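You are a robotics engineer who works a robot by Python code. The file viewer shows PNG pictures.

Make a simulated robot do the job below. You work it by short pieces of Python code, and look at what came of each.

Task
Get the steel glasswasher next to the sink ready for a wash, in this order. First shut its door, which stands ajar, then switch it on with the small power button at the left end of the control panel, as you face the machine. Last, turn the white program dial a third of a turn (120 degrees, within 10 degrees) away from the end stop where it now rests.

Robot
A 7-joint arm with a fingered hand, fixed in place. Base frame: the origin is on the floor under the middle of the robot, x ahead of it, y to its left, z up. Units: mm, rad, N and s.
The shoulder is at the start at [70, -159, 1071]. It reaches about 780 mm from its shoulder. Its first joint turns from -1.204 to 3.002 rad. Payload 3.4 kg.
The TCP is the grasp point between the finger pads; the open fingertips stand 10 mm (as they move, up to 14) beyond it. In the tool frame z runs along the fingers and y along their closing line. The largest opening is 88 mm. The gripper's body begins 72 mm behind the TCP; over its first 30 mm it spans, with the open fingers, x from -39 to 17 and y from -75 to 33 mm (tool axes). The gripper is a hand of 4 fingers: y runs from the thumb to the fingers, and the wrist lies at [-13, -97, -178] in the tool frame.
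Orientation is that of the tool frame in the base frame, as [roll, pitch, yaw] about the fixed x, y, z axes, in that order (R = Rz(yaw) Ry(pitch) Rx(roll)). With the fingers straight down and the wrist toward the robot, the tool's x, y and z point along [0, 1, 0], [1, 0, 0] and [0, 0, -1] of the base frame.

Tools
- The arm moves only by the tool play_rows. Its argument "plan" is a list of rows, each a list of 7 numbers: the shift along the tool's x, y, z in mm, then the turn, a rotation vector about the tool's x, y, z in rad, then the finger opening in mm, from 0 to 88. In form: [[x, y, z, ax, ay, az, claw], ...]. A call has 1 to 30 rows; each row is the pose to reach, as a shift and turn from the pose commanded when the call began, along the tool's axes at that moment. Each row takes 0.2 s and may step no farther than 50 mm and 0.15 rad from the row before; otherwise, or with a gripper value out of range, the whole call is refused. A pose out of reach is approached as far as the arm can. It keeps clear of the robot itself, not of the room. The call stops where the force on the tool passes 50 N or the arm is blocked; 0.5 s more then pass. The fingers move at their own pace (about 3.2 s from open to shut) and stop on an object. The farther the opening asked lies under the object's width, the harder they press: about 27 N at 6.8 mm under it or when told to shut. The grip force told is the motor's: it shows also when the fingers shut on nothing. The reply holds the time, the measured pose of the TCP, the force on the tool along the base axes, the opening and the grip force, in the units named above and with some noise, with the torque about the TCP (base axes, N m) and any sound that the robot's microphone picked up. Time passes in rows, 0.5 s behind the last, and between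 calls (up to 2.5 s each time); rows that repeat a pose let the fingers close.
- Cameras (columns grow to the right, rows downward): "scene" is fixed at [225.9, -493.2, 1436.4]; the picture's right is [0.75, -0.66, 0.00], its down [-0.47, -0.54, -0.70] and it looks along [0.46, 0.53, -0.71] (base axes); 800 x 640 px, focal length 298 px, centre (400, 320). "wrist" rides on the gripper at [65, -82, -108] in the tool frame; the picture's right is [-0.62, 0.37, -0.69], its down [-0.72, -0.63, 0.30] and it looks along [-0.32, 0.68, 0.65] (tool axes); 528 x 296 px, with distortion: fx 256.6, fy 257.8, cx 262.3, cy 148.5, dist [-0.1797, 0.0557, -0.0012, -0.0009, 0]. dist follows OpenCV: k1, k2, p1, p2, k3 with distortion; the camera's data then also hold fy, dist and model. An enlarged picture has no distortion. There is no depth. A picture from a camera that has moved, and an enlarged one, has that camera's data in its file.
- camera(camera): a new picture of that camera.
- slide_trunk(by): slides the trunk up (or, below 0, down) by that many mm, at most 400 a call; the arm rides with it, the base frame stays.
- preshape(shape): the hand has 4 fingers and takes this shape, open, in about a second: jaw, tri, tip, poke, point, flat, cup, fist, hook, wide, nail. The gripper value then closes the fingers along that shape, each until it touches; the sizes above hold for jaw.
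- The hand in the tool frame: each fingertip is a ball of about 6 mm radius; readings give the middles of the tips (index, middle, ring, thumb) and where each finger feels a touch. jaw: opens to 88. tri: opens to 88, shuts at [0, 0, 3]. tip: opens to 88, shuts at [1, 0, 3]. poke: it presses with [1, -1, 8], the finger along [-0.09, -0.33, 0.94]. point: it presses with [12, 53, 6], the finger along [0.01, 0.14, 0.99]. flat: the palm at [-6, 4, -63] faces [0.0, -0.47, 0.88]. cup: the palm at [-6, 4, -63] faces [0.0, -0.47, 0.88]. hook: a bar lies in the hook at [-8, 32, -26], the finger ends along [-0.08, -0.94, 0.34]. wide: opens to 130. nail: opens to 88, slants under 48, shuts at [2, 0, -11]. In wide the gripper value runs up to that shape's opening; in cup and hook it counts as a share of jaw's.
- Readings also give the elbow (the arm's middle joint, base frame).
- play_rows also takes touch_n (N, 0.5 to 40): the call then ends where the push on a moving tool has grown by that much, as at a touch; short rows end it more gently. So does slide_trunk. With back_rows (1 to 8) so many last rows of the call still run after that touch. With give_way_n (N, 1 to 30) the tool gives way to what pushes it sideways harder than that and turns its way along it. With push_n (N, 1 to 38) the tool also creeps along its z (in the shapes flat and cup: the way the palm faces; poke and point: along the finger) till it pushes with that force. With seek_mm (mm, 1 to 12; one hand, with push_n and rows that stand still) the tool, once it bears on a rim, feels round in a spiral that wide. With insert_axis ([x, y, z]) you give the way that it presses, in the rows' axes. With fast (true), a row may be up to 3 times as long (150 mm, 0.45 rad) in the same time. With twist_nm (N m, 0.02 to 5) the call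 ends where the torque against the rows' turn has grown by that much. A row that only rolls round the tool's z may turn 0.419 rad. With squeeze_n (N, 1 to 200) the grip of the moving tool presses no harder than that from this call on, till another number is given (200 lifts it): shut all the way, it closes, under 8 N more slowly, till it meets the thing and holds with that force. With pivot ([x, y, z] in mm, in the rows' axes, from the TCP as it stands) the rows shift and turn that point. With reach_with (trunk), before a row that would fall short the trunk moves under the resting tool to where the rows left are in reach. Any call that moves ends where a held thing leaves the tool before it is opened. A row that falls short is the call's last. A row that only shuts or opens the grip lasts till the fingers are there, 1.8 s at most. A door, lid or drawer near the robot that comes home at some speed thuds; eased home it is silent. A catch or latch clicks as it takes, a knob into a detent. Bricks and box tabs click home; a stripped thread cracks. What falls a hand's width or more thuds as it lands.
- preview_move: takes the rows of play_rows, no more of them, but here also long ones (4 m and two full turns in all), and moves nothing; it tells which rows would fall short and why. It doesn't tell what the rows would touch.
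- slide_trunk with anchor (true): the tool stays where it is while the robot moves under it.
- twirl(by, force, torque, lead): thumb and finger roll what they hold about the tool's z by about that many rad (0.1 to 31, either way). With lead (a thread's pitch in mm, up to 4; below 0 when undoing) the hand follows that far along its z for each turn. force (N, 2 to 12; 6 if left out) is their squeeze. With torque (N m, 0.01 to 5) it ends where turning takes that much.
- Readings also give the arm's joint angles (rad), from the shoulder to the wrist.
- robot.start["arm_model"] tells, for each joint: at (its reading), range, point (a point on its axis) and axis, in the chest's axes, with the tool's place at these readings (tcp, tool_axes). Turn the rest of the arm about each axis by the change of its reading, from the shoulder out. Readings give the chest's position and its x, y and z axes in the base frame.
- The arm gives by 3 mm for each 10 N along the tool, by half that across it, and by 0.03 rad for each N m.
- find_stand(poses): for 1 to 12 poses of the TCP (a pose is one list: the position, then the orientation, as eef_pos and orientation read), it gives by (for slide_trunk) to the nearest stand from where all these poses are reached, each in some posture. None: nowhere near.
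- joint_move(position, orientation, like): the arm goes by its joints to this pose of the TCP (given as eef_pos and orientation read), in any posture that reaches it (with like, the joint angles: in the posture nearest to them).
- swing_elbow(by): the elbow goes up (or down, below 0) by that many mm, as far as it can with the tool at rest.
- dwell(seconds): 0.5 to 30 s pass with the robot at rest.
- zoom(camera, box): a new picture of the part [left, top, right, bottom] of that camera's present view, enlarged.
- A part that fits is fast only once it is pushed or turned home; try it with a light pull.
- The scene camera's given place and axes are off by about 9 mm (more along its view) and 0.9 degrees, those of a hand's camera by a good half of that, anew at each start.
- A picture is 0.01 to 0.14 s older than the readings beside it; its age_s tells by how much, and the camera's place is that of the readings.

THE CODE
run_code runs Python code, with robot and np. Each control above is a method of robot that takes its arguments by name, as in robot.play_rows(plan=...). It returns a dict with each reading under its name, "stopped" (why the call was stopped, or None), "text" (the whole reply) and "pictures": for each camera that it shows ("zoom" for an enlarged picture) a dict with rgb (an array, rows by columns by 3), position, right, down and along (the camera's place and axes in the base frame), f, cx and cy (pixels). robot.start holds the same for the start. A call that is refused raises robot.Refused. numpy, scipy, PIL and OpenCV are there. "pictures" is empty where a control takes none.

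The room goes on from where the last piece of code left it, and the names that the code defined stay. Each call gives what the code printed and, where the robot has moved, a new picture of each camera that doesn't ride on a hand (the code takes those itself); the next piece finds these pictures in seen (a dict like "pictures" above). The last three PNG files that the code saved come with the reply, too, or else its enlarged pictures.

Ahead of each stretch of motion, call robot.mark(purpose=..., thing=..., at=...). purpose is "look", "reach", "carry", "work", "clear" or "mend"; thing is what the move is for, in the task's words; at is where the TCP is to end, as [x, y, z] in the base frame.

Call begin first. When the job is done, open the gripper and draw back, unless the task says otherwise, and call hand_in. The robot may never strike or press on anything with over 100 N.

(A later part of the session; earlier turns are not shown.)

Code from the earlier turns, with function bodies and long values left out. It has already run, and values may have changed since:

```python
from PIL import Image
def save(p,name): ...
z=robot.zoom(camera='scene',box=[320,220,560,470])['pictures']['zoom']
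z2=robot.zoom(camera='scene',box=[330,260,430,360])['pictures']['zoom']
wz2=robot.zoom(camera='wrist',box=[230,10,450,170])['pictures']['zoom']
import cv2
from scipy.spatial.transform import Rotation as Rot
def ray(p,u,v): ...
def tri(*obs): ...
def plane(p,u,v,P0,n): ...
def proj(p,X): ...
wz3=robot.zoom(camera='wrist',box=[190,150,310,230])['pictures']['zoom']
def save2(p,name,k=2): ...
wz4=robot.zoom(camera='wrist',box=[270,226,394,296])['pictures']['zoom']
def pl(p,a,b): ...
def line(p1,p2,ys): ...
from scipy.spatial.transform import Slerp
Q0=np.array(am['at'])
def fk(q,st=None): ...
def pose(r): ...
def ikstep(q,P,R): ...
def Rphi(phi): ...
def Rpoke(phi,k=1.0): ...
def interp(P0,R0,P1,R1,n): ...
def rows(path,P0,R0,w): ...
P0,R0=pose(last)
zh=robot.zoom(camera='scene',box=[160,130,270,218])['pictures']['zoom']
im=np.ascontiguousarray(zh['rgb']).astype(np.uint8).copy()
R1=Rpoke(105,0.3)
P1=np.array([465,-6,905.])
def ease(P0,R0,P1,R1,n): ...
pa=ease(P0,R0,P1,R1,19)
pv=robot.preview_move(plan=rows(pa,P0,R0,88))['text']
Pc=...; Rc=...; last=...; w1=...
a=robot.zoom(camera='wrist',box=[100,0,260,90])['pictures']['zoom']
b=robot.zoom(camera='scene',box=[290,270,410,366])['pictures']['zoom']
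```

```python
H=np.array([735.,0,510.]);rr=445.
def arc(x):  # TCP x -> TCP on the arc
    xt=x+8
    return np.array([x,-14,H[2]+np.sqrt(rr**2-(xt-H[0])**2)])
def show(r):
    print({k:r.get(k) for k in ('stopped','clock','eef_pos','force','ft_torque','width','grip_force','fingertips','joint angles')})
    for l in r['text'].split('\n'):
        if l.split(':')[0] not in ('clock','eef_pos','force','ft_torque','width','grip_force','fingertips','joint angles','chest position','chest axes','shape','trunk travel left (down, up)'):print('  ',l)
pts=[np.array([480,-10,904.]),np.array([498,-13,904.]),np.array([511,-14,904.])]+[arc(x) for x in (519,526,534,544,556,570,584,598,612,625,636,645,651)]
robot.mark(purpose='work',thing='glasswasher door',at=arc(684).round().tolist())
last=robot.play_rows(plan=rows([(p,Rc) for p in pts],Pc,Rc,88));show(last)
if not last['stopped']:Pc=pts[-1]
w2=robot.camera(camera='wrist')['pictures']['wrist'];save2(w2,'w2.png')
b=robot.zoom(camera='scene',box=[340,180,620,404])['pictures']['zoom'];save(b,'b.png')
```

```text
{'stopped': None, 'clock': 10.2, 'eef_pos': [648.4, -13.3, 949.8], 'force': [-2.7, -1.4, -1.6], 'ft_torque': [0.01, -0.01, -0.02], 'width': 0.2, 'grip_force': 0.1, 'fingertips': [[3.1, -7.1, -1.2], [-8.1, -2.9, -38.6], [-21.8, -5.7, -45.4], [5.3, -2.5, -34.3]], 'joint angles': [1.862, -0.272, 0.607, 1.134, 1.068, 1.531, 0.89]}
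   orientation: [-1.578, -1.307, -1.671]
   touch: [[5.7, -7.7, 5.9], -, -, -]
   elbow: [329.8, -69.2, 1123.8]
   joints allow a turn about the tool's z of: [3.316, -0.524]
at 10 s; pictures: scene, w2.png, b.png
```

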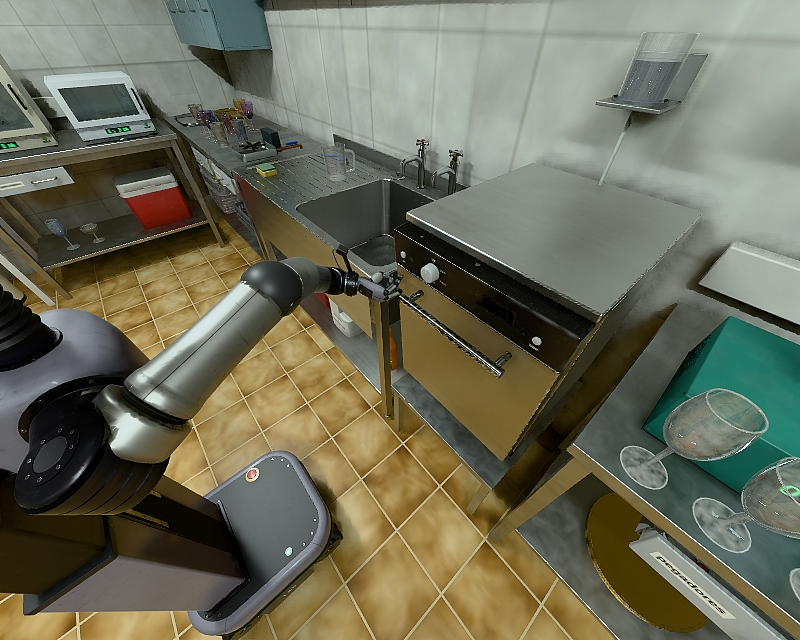

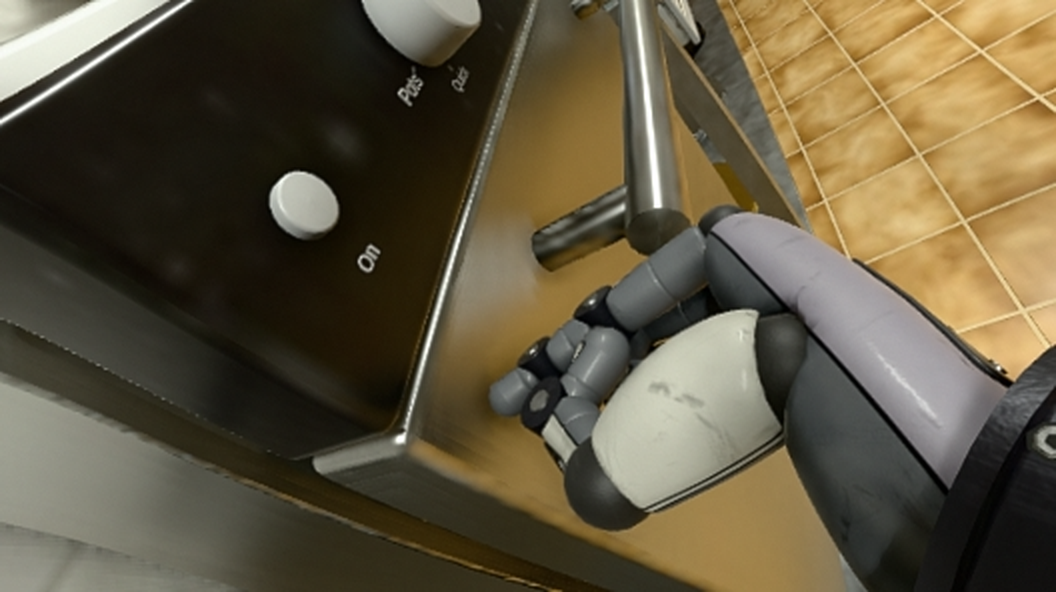

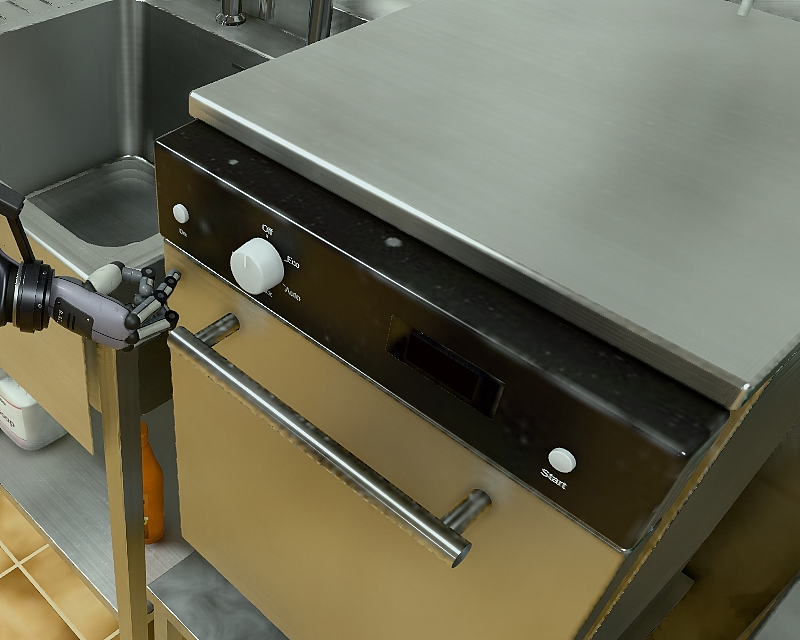

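```python
xs=np.arange(656,702,5.0)
pa=[]
for i,x in enumerate(xs):
    t=min(1,(i+1)/4)
    p=arc(x);p[1]=-14+6*t;p[2]=min(p[2],951)
    pa.append((p,Rpoke(105,0.3+0.45*t)))
pv=robot.preview_move(plan=rows(pa,Pc,Rc,88))['text'];print(pv)
if pv.startswith('every'):
    last=robot.play_rows(plan=rows(pa,Pc,Rc,88),touch_n=22);show(last)
    w3=robot.camera(camera='wrist')['pictures']['wrist'];save2(w3,'w3.png')
    b=robot.zoom(camera='scene',box=[340,180,620,404])['pictures']['zoom'];save(b,'b.png')
```

```text
would fall short: row 8, 10 (row 8: the arm would meet the robot's body; short by 7.0 mm and 0.0 rad; another posture of the arm reaches the last pose; with reach_with the robot looks for a place from which the rows are in reach)
fingertips at the last pose, as now bent (base frame): [[702.0, 0.0, 954.0], [665.0, 9.0, 943.0], [660.0, 17.0, 931.0], [669.0, 3.0, 955.0]]
at 10 s; pictures: scene
```

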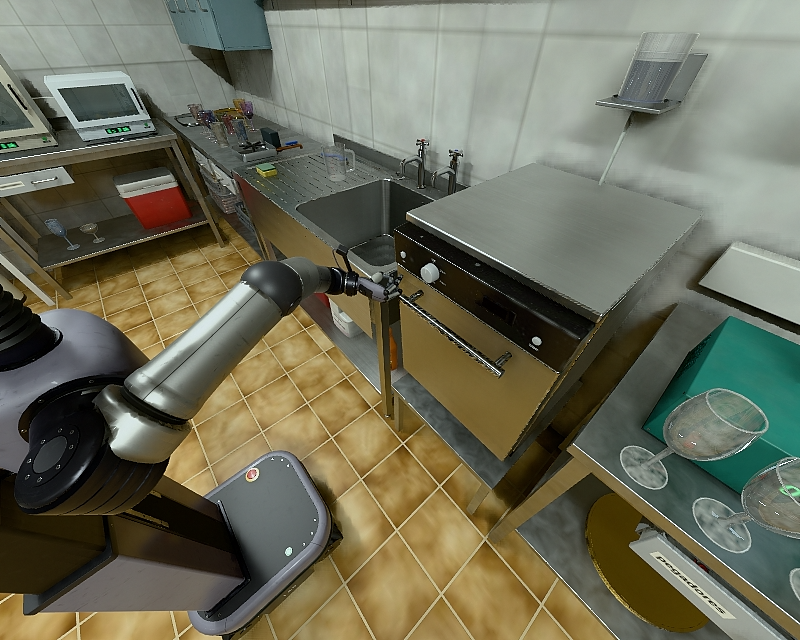

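```python
for kk in (0.68,0.6,0.52,0.45):
    pa=[]
    for i,x in enumerate(xs):
        t=min(1,(i+1)/4)
        p=arc(x);p[1]=-14+6*t;p[2]=min(p[2],951)
        pa.append((p,Rpoke(105,0.3+(kk-0.3)*t)))
    pv=robot.preview_move(plan=rows(pa,Pc,Rc,88))['text'];print(kk,pv)
    if pv.startswith('every'):break
if pv.startswith('every'):
    last=robot.play_rows(plan=rows(pa,Pc,Rc,88),touch_n=22);show(last)
    w3=robot.camera(camera='wrist')['pictures']['wrist'];save2(w3,'w3.png')
    b=robot.zoom(camera='scene',box=[340,180,620,404])['pictures']['zoom'];save(b,'b.png')
```

```text
0.68 would fall short: row 10 (row 10: the arm would meet the robot's body; short by 5.0 mm and 0.0 rad; another posture of the arm reaches the last pose; with reach_with the robot looks for a place from which the rows are in reach)
fingertips at the last pose, as now bent (base frame): [[702.0, 0.0, 954.0], [665.0, 8.0, 943.0], [660.0, 16.0, 931.0], [669.0, 3.0, 955.0]]
0.6 every row is in reach
fingertips at the last pose, as now bent (base frame): [[702.0, 0.0, 954.0], [665.0, 7.0, 943.0], [659.0, 15.0, 931.0], [669.0, 2.0, 955.0]]
{'stopped': "stopped in row 9: the force on the tool changed by as much as was asked; the commanded pose now lies on the row's line, as far along as the tool got", 'clock': 12.6, 'eef_pos': [674.6, -7.0, 950.4], 'force': [-13.0, -1.0, 1.2], 'ft_torque': [-0.01, -0.08, -0.1], 'width': 0.2, 'grip_force': 0.0, 'fingertips': [[2.3, 0.2, 1.8], [-8.1, -2.9, -38.6], [-21.8, -5.7, -45.4], [4.7, -2.9, -33.8]], 'joint angles': [1.642, -0.372, 0.637, 0.653, 1.04, 1.548, 0.66]}
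   orientation: [-1.56, -1.309, -1.799]
   touch: [[5.3, 1.4, 8.7], -, -, -]
   elbow: [327.3, -40.3, 1066.4]
   joints allow a turn about the tool's z of: [3.142, -2.094]
   heard: click
   stopped in row 9: the force on the tool changed by as much as was asked; the commanded pose now lies on the row's line, as far along as the tool got
at 13 s; pictures: scene, w3.png, b.png
```

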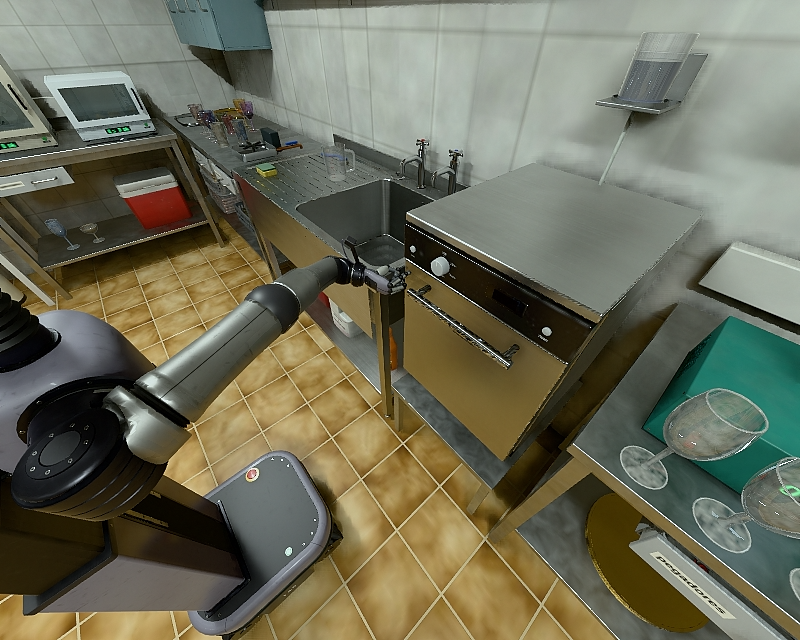

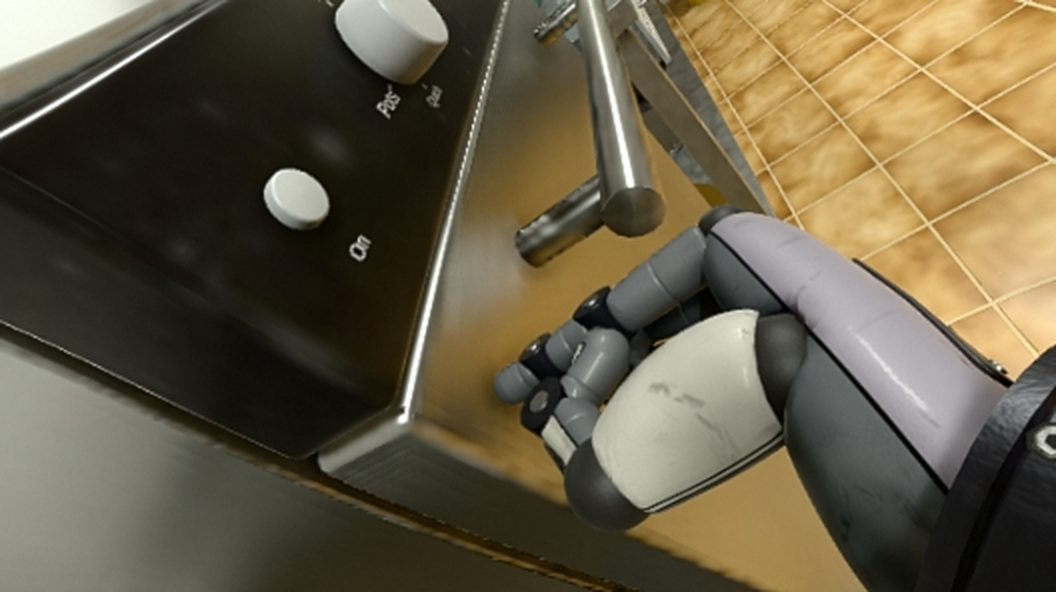

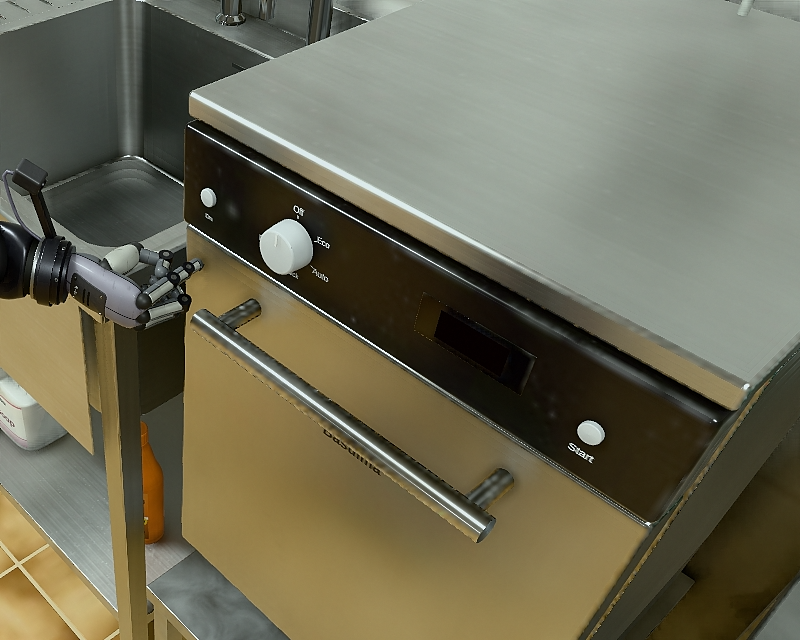

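```python
Pm,Rm=pose(last)
print('contact',Pm+Rm@np.array([5.3,1.4,8.7]),'tip',Pm+Rm@np.array(last['fingertips'][0]), proj(w3,Pm+Rm@np.array(last['fingertips'][0]))*2)
s4=robot.zoom(camera='scene',box=[385,225,485,305])['pictures']['zoom'];save(s4,'s4.png')
print(proj(s4,Pm+Rm@np.array(last['fingertips'][0])))
sd0=robot.zoom(camera='scene',box=[470,260,580,348])['pictures']['zoom'];save(sd0,'sd0.png')
print('btn',tri((b,207,198),(w3,299/2,198/2)), plane(w3,299/2,198/2,[679,0,0],[1,0,0]),plane(b,207,198,[679,0,0],[1,0,0]))
print('dial',plane(b,278,252,[661,0,0],[1,0,0]))
print('bar end',tri((b,198,320),(w3,634/2,212/2)))
print('On',tri((b,209,217),(w3,359/2,248/2)))
```

```text
contact [682.493 -11.536 955.181] tip [676.181  -8.157 952.575] [502.678 391.02 ]
[181.032 378.02 ]
btn (array([ 675.4,  -24.7, 1029.8]), [2.0, 2.0]) [ 679.     -30.222 1027.725] [ 679.     -21.109 1028.939]
dial [ 661.    -123.983 1035.084]
bar end (array([630.2, -64.4, 942.6]), [1.3, 1.3])
On (array([ 678.1,  -24.9, 1009.4]), [2.0, 2.0])
at 13 s; pictures: s4.png, sd0.png
```

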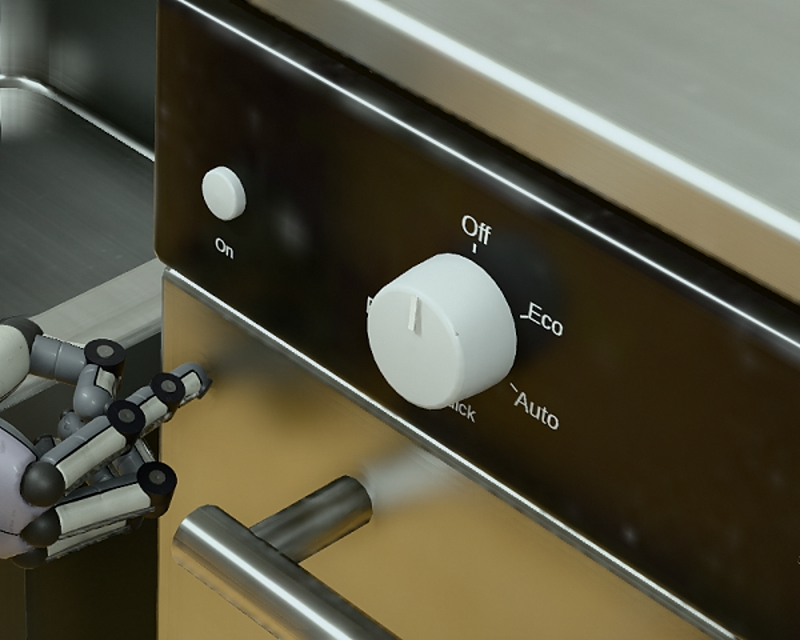

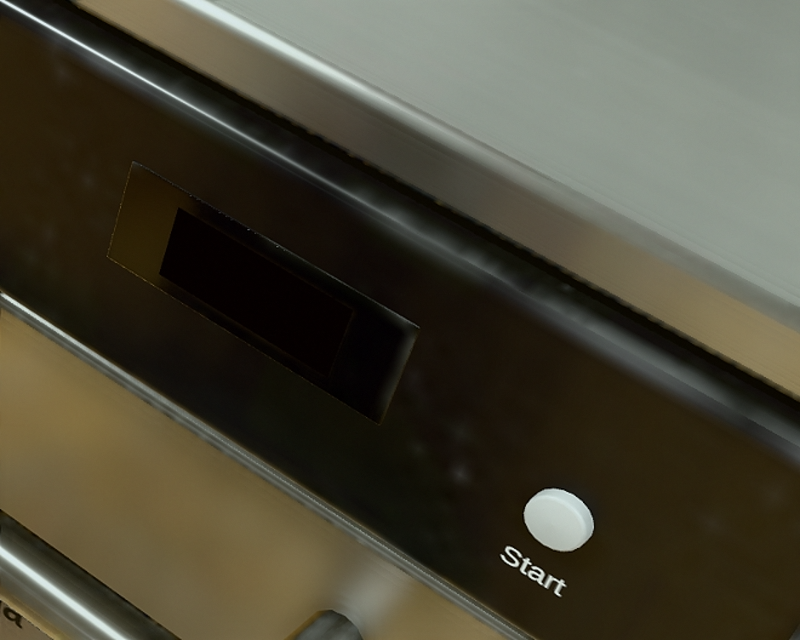

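```python
B1=plane(s4,221-15,195-2,[678.5,0,0],[1,0,0]);B2=plane(w3,289/2,204/2,[678.5,0,0],[1,0,0])
Bt=tri((s4,206,193),(w3,289/2,204/2));print(B1,B2,Bt)
Pc=np.array([678,-8,951.]);Rc=Rpoke(105,0.6)
Rb=Rpoke(105,0.65)
tipoff=Rb@np.array([2.2,0.8,1.7])
Btn=Bt[0]
Pb=np.array([660,Btn[1]-tipoff[1]-0.8,Btn[2]-tipoff[2]+0.5]);print(Pb)
pa=[(np.array([670,-8,951.]),Rc),(np.array([659,-10,960.]),Rc),(np.array([652,-16,982.]),Rb),(np.array([651,-22,1008.]),Rb),(Pb+[-5,1,-5],Rb),(Pb,Rb)]
pv=robot.preview_move(plan=rows(pa+[(Pb+[20,0,0],Rb)],Pc,Rc,88))['text'];print(pv)
if pv.startswith('every'):
    robot.mark(purpose='reach',thing='power button',at=Pb.round().tolist())
    last=robot.play_rows(plan=rows(pa,Pc,Rc,88));show(last);Pc,Rc=Pb,Rb
    w4=robot.camera(camera='wrist')['pictures']['wrist'];save2(w4,'w4.png')
    s5=robot.zoom(camera='scene',box=[385,225,455,281])['pictures']['zoom'];save(s5,'s5.png')
```

```text
[ 678.5    -15.374 1026.955] [ 678.5    -25.593 1029.114] (array([ 673.9,  -20.1, 1030.1]), [0.8, 0.8])
[ 660.    -19.21 1028.68]
every row is in reach
fingertips at the last pose, as now bent (base frame): [[685.0, -17.0, 1030.0], [646.0, -4.0, 1021.0], [641.0, 4.0, 1009.0], [650.0, -8.0, 1033.0]]
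{'stopped': None, 'clock': 15.3, 'eef_pos': [663.3, -17.1, 1028.6], 'force': [0.6, -0.6, 0.8], 'ft_torque': [0.02, 0.02, -0.01], 'width': 0.2, 'grip_force': 0.1, 'fingertips': [[2.5, 1.4, 3.1], [-8.1, -2.9, -38.6], [-21.8, -5.7, -45.4], [4.3, -1.7, -33.9]], 'joint angles': [1.911, -0.271, 0.73, 0.944, 1.098, 1.621, 0.661]}
   orientation: [-1.561, -1.304, -1.804]
   elbow: [324.6, -65.7, 1140.7]
   joints allow a turn about the tool's z of: [3.316, -0.873]
at 15 s; pictures: scene, w4.png, s5.png
```

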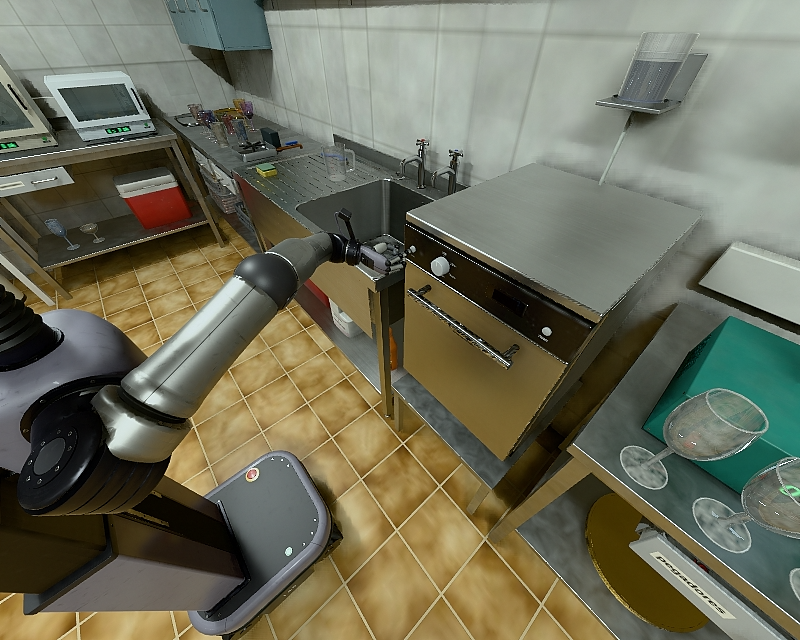

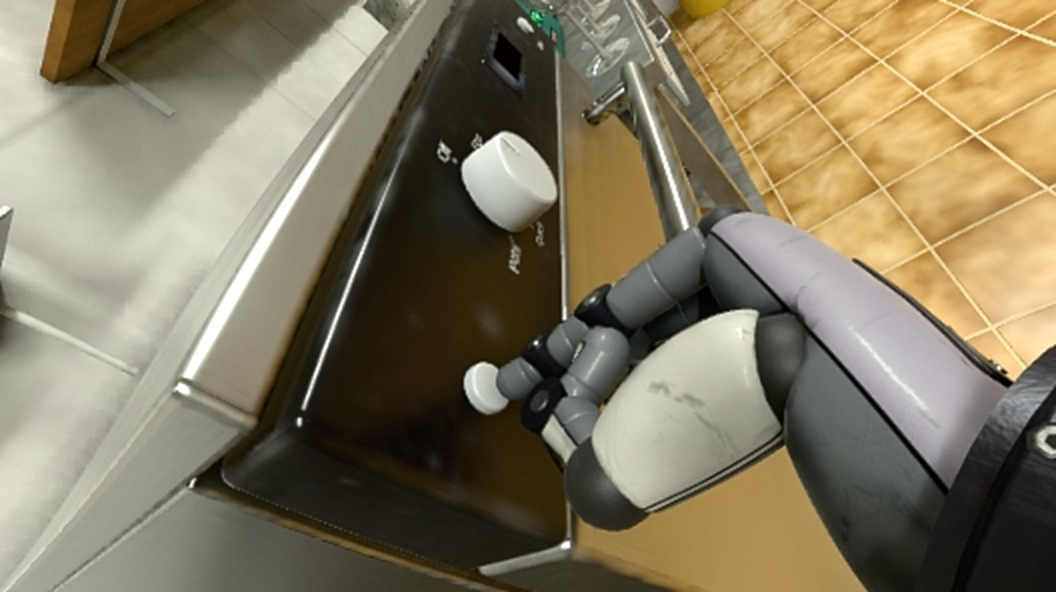

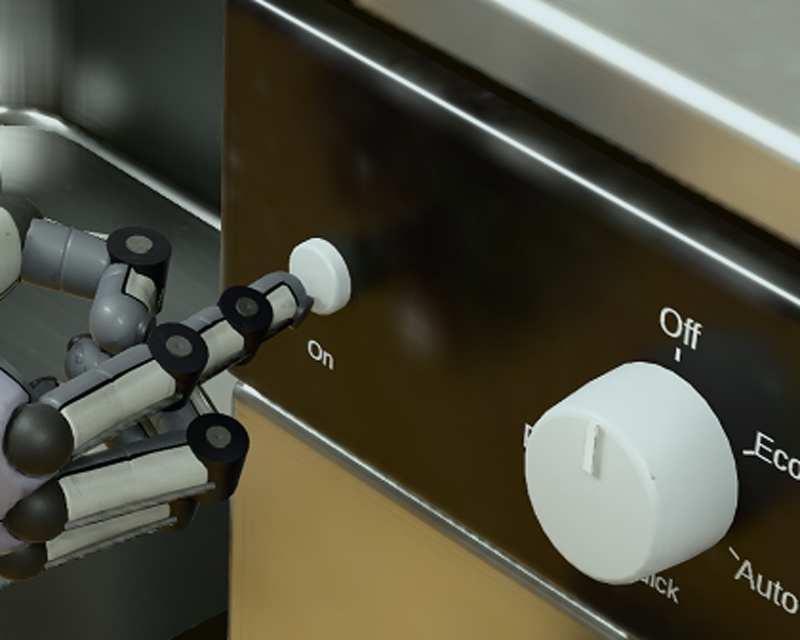

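```python
Pm,Rm=pose(last)
robot.mark(purpose='work',thing='power button',at=(Pm+[8,0,0]).round().tolist())
pl_=rows([(Pc+[d,-0.5,0],Rc) for d in (2,4,6,8,10,12,14,16,18)],Pc,Rc,88)+rows([(Pc+[d,0,0],Rc) for d in (-12,-28)],Pc,Rc,88)
last=robot.play_rows(plan=pl_,touch_n=9,back_rows=2);show(last)
w5=robot.camera(camera='wrist')['pictures']['wrist'];save2(w5,'w5.png')
s6=robot.zoom(camera='scene',box=[385,215,585,375])['pictures']['zoom'];save(s6,'s6.png')
```

```text
{'stopped': None, 'clock': 18.1, 'eef_pos': [621.5, -18.7, 1026.7], 'force': [0.1, 0.4, 0.3], 'ft_torque': [0.02, 0.0, -0.01], 'width': 0.2, 'grip_force': 0.0, 'fingertips': [[2.2, -0.6, 2.5], [-8.1, -2.9, -38.6], [-21.8, -5.7, -45.4], [4.3, -1.7, -33.9]], 'joint angles': [2.023, -0.208, 0.771, 1.23, 1.129, 1.719, 0.796]}
   orientation: [-1.568, -1.304, -1.799]
   elbow: [321.1, -79.6, 1167.6]
   joints allow a turn about the tool's z of: [3.316, -0.698]
   a touch in row 7; it went on from row 10
   heard: click
at 18 s; pictures: scene, w5.png, s6.png
```

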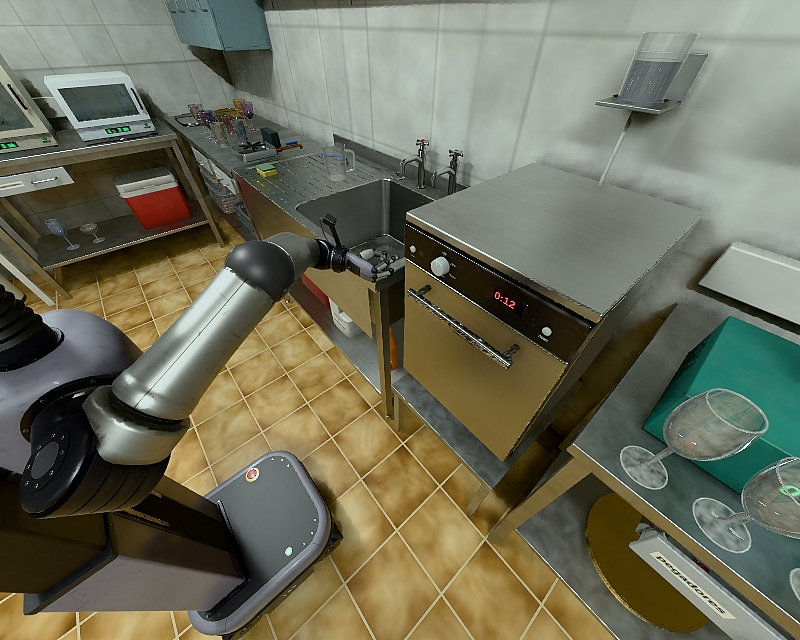

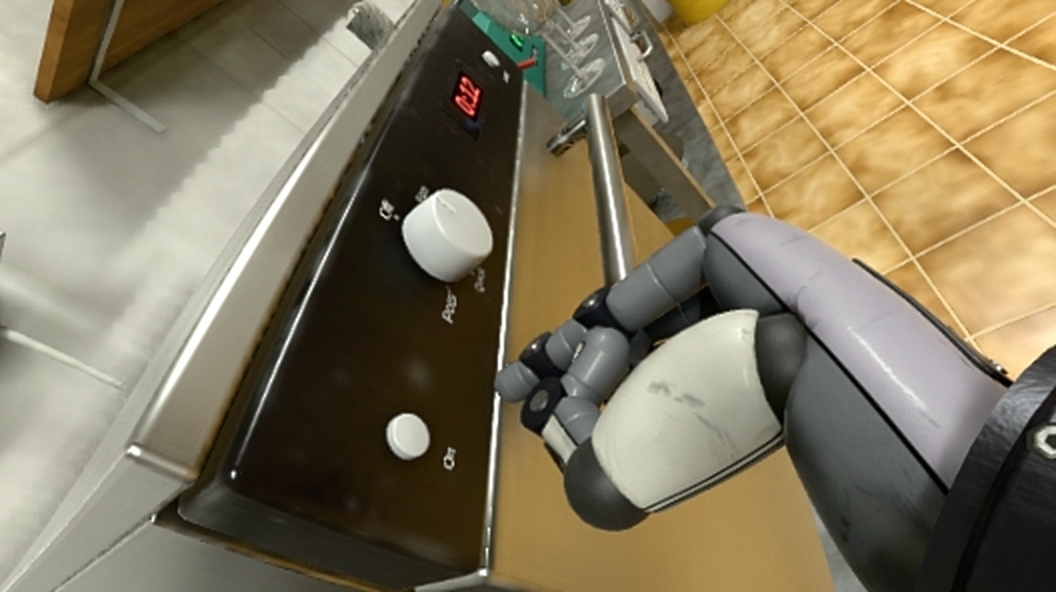

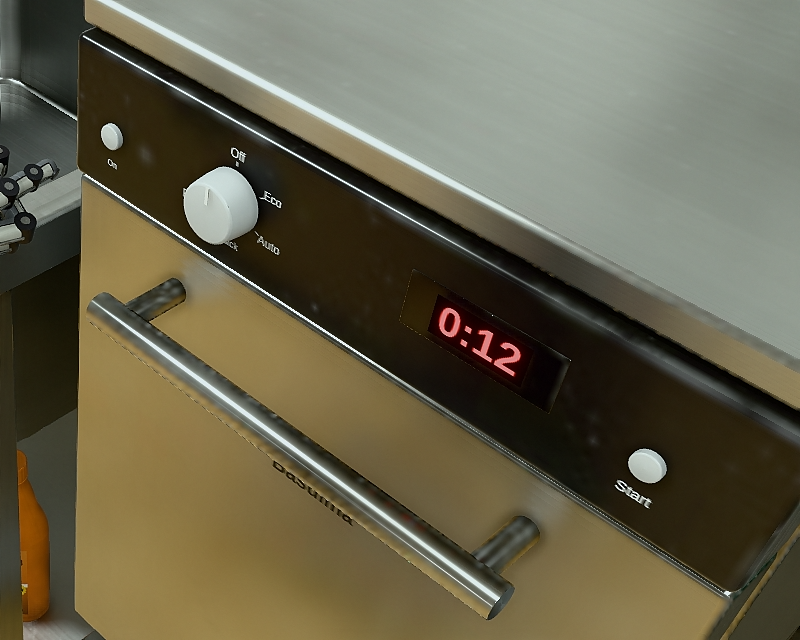

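```python
tipb=Pm+Rm@np.array([2.5,1.4,3.1]);print(tipb,proj(s5,tipb),proj(w4,tipb)*2)
d0=robot.zoom(camera='scene',box=[416,246,466,286])['pictures']['zoom'];save(d0,'d0.png')
wd=robot.zoom(camera='wrist',box=[154,82,296,162])['pictures']['zoom'];save2(wd,'wd.png')
print(d0['f'],s5['f'],wd['f'])
```

```text
[ 665.872  -19.746 1030.65 ] [265.662 289.73 ] [496.52  382.274]
4771.7 3408.4 916.0
at 18 s; pictures: d0.png, wd.png
```

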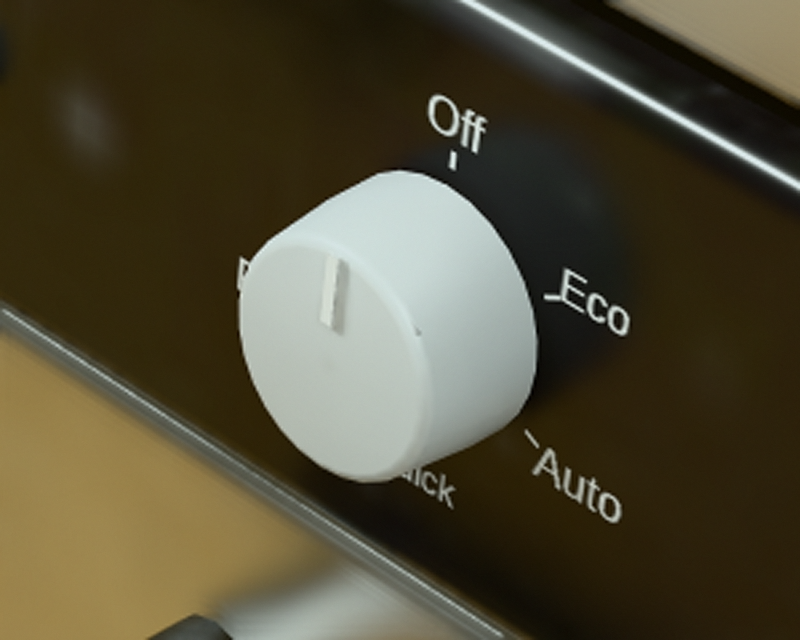

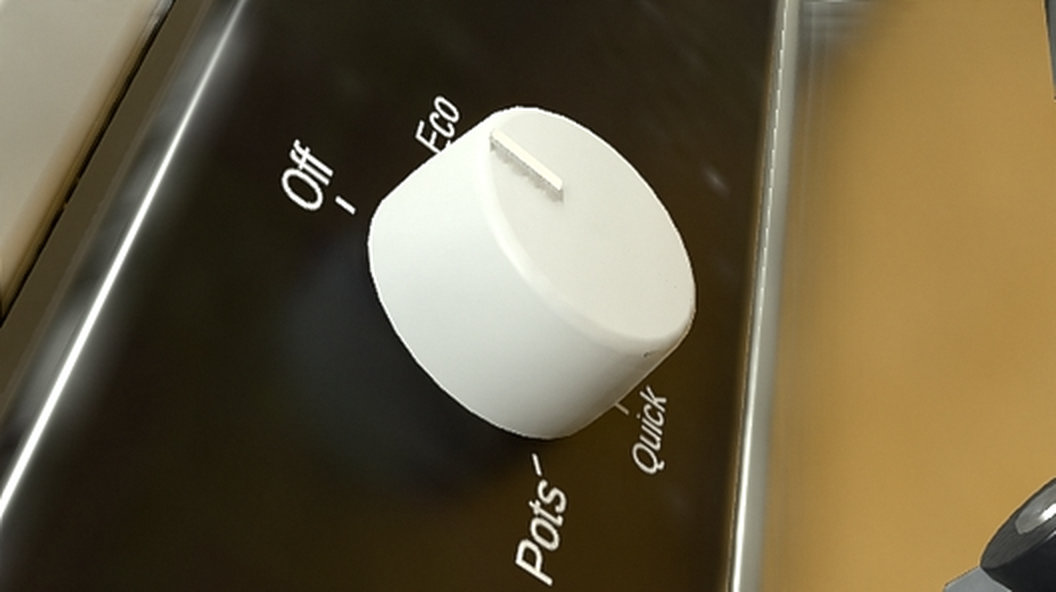

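```python
from scipy.optimize import least_squares
def corr(p,dr,dd):
    q=dict(p);q['position']=np.array(p['position'])-dr*np.array(p['right'])-dd*np.array(p['down']);return q
cs=lambda p:corr(p,4.6,0.9); cw=lambda p:corr(p,4.3,-1.2)
print('btn',tri((cs(s5),315,278),(cw(w5),410/2,436/2)))
print('Off tick',tri((cs(d0),453,160),(cw(wd),345/2,205/2)))
print('ptr outer',tri((cs(d0),333,260),(cw(wd),496/2,132/2)))
print('ptr inner',tri((cs(d0),327,326),(cw(wd),561/2,186/2)))
print('start',tri((cs(s6),645,467),(cw(w5),492/2,59/2)))
face_s=[(240,310),(250,265),(290,238),(335,250),(380,285),(415,335),(428,400),(412,460),(370,481),(320,465),(275,420),(248,365)]
face_w=[(525,107),(580,122),(635,170),(678,235),(695,295),(680,335),(640,345),(580,320),(525,268),(490,205),(480,150)]
def res(v):
    c=v[:3];o=[]
    for u in face_s:o.append(np.linalg.norm(plane(cs(d0),*u,c,[1,0,0])-c)-v[3])
    for u in face_w:o.append(np.linalg.norm(plane(cw(wd),u[0]/2,u[1]/2,c,[1,0,0])-c)-v[3])
    return o
f=least_squares(res,[658,-120,1033,20]);print(f.x,np.round(f.fun,1))
for xp in (679,681):
  c=np.array([xp,f.x[1],f.x[2]])
  cs_=plane(cs(d0),333,360,f.x[:3],[1,0,0]);c[1:]=cs_[1:]
  for n,u in dict(Off=(453,160),Eco=(552,297),Auto=(531,438)).items():
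    d=plane(cs(d0),*u,c,[1,0,0])-c;print(xp,n,d,np.degrees(np.arctan2(-d[1],d[2])).round(1))
print('bar',plane(cs(s6),93,313,[629,0,0],[1,0,0]),plane(cs(s6),502,604,[629,0,0],[1,0,0]))
```

```text
btn (array([ 673.6,  -20.4, 1031.6]), [0.1, 0.1])
Off tick (array([ 676.7, -121.3, 1060.6]), [0.0, 0.0])
ptr outer (array([ 653.5, -121. , 1054.4]), [0.2, 0.2])
ptr inner (array([ 653.7, -121.1, 1043.5]), [0.4, 0.4])
start (array([ 674.4, -386. , 1029.3]), [1.4, 1.4])
[ 655.512 -120.991 1036.687   18.268] [ 0.1  0.2 -0.1 -0.8 -0.6  0.3  0.2  0.5  0.6  0.7  0.5  0.3  0.   0.4 -0.4 -0.9 -0.7 -0.8 -0.5  0.   0.4  0.2  0.2]
679 Off [ 0.     1.823 22.316] -4.7
679 Eco [  0.    -18.951   9.949] 62.3
679 Auto [  0.    -18.826 -14.563] 127.7
681 Off [ 0.     3.447 20.658] -9.5
681 Eco [  0.    -17.418   8.236] 64.7
681 Auto [  0.    -17.293 -16.384] 133.5
bar [629.    -56.377 936.338] [ 629.    -365.784  940.304]
at 18 s; pictures: none, as the robot has not moved
```

```python
Pc=np.array(last['eef_pos'],float)+[0,0,0.5];Rc=Rb
D=np.array([655,-121,1036.3])
Pp=np.array([636,D[1],D[2]]);Pg=np.array([661,D[1],D[2]])
ph0=55
pa=ease(Pc,Rc,Pp,Rphi(ph0),9)
test=pa+[(Pg,Rphi(ph0))]+[(Pg,Rphi(ph0+a)) for a in range(10,141,10)]+[(Pg-[90,0,0],Rphi(ph0+125))]
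pv=robot.preview_move(plan=rows(test,Pc,Rc,60))['text'];print(pv)
q=np.array(last['joint angles'])
for i,(P,R) in enumerate(test):
    q,e=ikstep(q,P,R)
    if i%3==0:print(q,fk(q)[2][3].round())
if pv.startswith('every'):
    robot.mark(purpose='reach',thing='program dial',at=Pg.round().tolist())
    last=robot.preshape(shape='tri');show(last)
    last=robot.play_rows(plan=rows(pa,Pc,Rc,58));show(last);Pc,Rc=Pp,Rphi(ph0)
    w6=robot.camera(camera='wrist')['pictures']['wrist'];save2(w6,'w6.png')
    s7=robot.zoom(camera='scene',box=[385,230,485,310])['pictures']['zoom'];save(s7,'s7.png')
```

```text
every row is in reach
fingertips at the last pose, as now bent (base frame): [[575.0, -122.0, 1037.0], [534.0, -112.0, 1040.0], [527.0, -99.0, 1043.0], [539.0, -125.0, 1039.0]]
[ 2.071 -0.162  0.758  1.35   1.117  1.734  0.829] [ 320.  -94. 1185.]
[ 2.133 -0.13   0.573  1.525  0.969  1.709  0.73 ] [ 316. -107. 1199.]
[ 2.193 -0.12   0.334  1.684  0.756  1.661  0.654] [ 311. -116. 1211.]
[ 2.158 -0.125  0.23   1.602  0.663  1.581  0.599] [ 316. -118. 1202.]
[2.202 0.026 0.453 1.611 0.796 1.468 0.783] [ 312. -154. 1216.]
[2.23  0.203 0.644 1.635 0.91  1.317 0.96 ] [ 304. -199. 1224.]
[2.23  0.402 0.803 1.666 1.007 1.126 1.13 ] [ 292. -249. 1219.]
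[2.189 0.607 0.938 1.697 1.089 0.893 1.297] [ 278. -299. 1199.]
[2.316 0.815 0.939 2.109 1.003 1.016 1.501] [ 235. -347. 1201.]
{'stopped': None, 'clock': 19.0, 'eef_pos': [621.2, -18.7, 1026.6], 'force': [-0.3, 0.3, -0.2], 'ft_torque': [0.03, 0.01, 0.0], 'width': 78.9, 'grip_force': 0.1, 'fingertips': [[6.1, 46.8, 2.9], [-7.3, 44.2, 4.1], [-21.8, -5.7, -45.4], [0.7, -46.7, 1.9]], 'joint angles': [2.021, -0.208, 0.771, 1.23, 1.131, 1.721, 0.796]}
   orientation: [-1.566, -1.305, -1.804]
   elbow: [321.1, -79.6, 1167.6]
{'stopped': None, 'clock': 21.6, 'eef_pos': [638.9, -119.2, 1037.5], 'force': [1.1, -0.4, -1.0], 'ft_torque': [-0.03, -0.01, 0.0], 'width': 59.2, 'grip_force': 0.0, 'fingertips': [[6.6, 34.8, 4.3], [-7.0, 34.7, 3.4], [-21.8, -5.7, -45.4], [0.0, -36.7, 3.0]], 'joint angles': [2.171, -0.141, 0.258, 1.651, 0.684, 1.621, 0.59]}
   orientation: [1.576, -0.962, 1.564]
   elbow: [311.2, -112.0, 1203.0]
   joints allow a turn about the tool's z of: [4.189, -0.873]
at 22 s; pictures: scene, w6.png, s7.png
```

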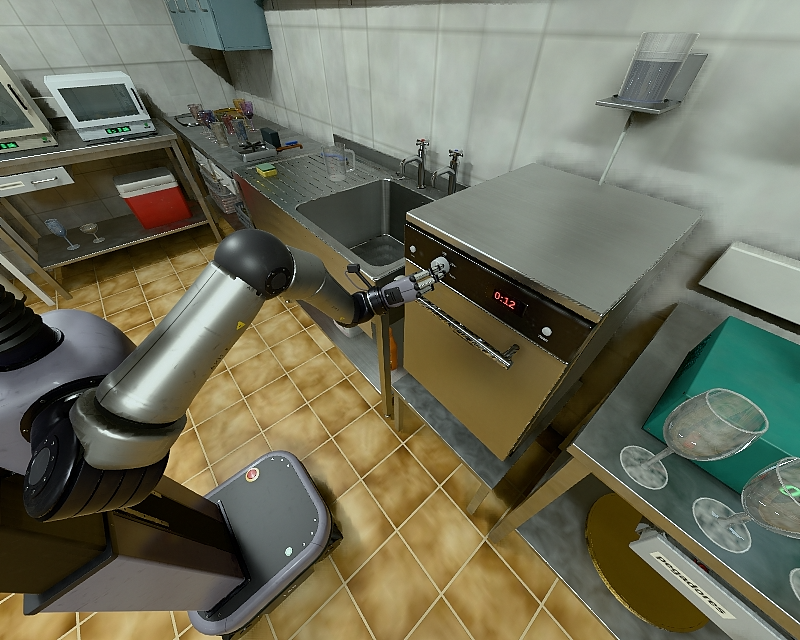

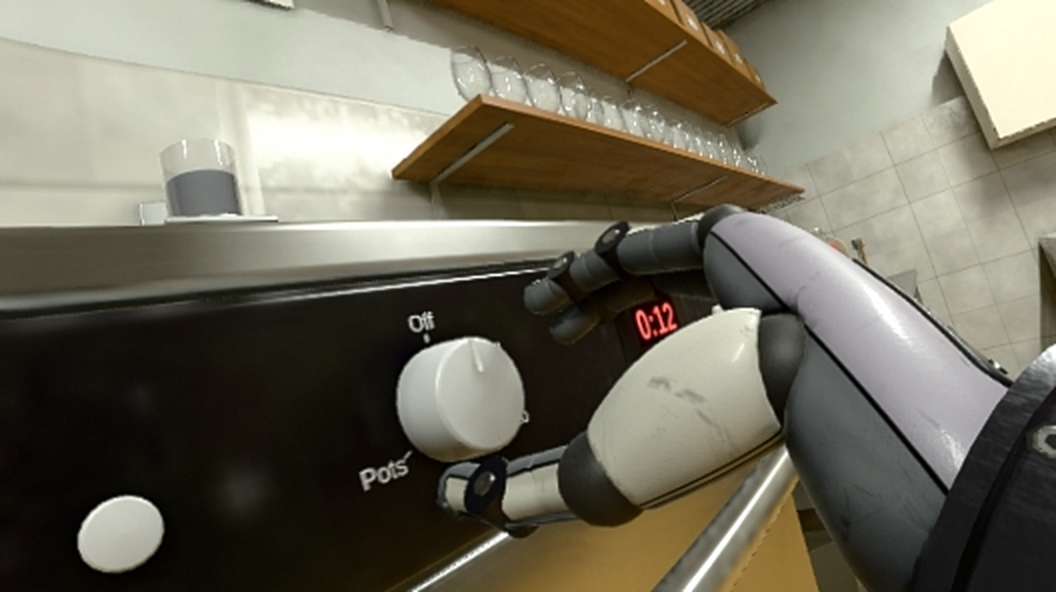

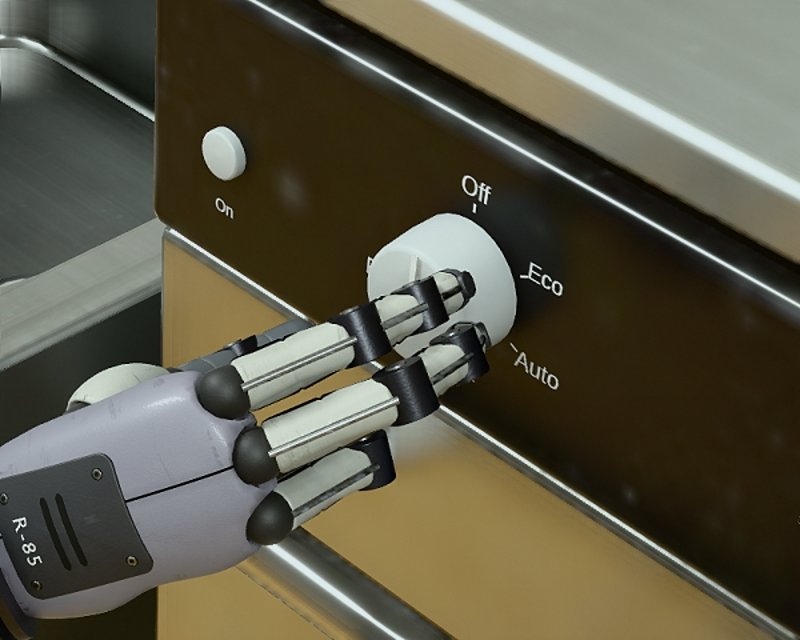

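```python
Pm,Rm=pose(last)
for t in last['fingertips']:
    X=Pm+Rm@np.array(t);print(X,proj(cw(w6),X)*2,proj(cs(s7),X))
print('D',proj(cw(w6),[655.5,-121,1036.6])*2)
print('Off tick',tri((cs(d0),453,160),(cw(w6),427/2,339/2)),tri((cw(wd),345/2,205/2),(cw(w6),427/2,339/2)))
print('btn',tri((cs(s5),315,278),(cw(w6),121/2,534/2)),tri((cw(w5),410/2,436/2),(cw(w6),121/2,534/2)))
we=robot.zoom(camera='wrist',box=[130,130,380,270])['pictures']['zoom']
im=cv2.resize(np.ascontiguousarray(we['rgb']).astype(np.uint8),None,fx=2,fy=2,interpolation=cv2.INTER_CUBIC)
for a in np.radians(np.arange(0,360,15)):
    u=proj(cw(we),[655.5,-121+18.3*np.sin(a),1036.6+18.3*np.cos(a)])*2;cv2.circle(im,tuple(int(x) for x in u),2,(255,0,0),-1)
for t in last['fingertips']:
    u=proj(cw(we),Pm+Rm@np.array(t))*2;cv2.circle(im,tuple(int(x) for x in u),4,(0,255,0),-1)
Image.fromarray(im).save('we.png')
```

```text
[ 643.213 -143.984 1062.803] [535.781 300.165] [452.515 282.275]
[ 642.26  -151.678 1051.592] [561.417 327.638] [466.736 330.527]
[ 593.418 -126.876 1016.492] [689.825 425.965] [267.361 462.867]
[ 641.914  -89.101 1016.503] [455.554 496.092] [298.198 333.23 ]
D [486.538 398.336]
Off tick (array([ 676.5, -121.2, 1061.3]), [0.4, 0.4]) (array([ 675.2, -119.7, 1061.3]), [0.2, 0.2])
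btn (array([ 672.8,  -21.3, 1032.5]), [0.0, 0.0]) (array([ 673.6,  -20.9, 1032. ]), [0.7, 0.7])
at 22 s; pictures: we.png
```

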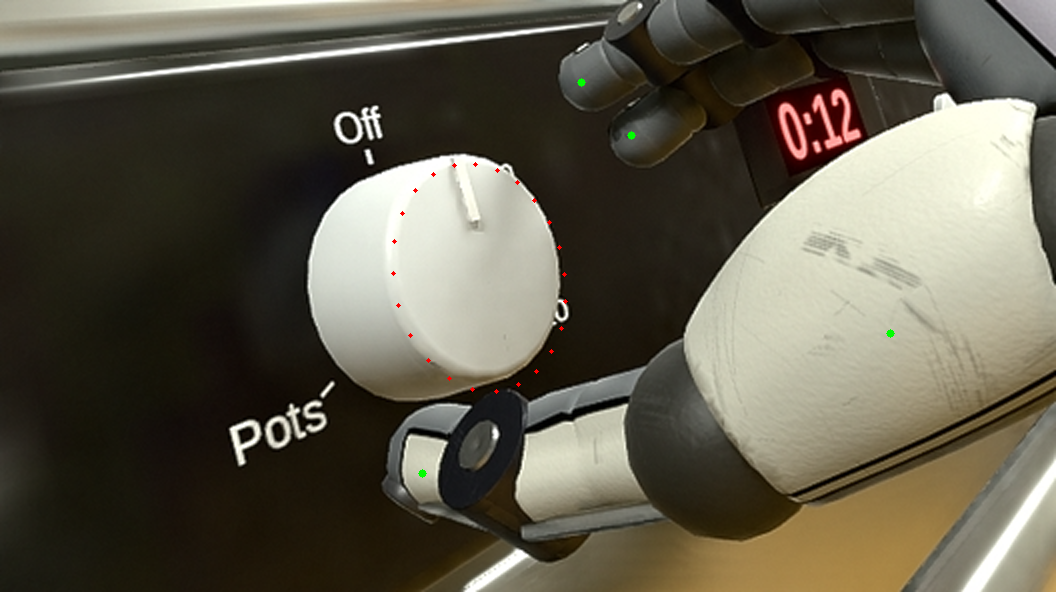

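```python
dl=np.array([21.5,-1.0,0.1])
pa=[(Pc+dl*t,Rc) for t in (0.25,0.6,0.88,1,1,1)]
last=robot.play_rows(plan=rows(pa,Pc,Rc,[58,55,52,48,26,26]),squeeze_n=18);show(last)
if not last['stopped']:Pc=Pc+dl
we=robot.zoom(camera='wrist',box=[130,130,380,270])['pictures']['zoom'];save2(we,'we.png')
s7=robot.zoom(camera='scene',box=[385,230,485,310])['pictures']['zoom'];save(s7,'s7.png')
```

```text
{'stopped': None, 'clock': 24.5, 'eef_pos': [658.3, -119.7, 1036.2], 'force': [-1.3, -1.2, 1.0], 'ft_torque': [0.0, -0.05, 0.02], 'width': 28.4, 'grip_force': 13.1, 'fingertips': [[8.3, 20.2, 3.9], [-8.7, 21.2, 2.3], [-21.6, -6.4, -52.5], [0.4, -22.8, 2.7]], 'joint angles': [2.128, -0.141, 0.246, 1.545, 0.675, 1.569, 0.555]}
   orientation: [1.574, -0.963, 1.563]
   mean force: [-0.74, -1.45, 0.87]
   touch: [[7.3, 16.7, 4.1], [-6.4, 17.4, 3.7], -, [0.7, -19.0, 3.6]]
   elbow: [320.5, -113.6, 1191.6]
   joints allow a turn about the tool's z of: [4.363, -1.047]
at 25 s; pictures: scene, we.png, s7.png
```

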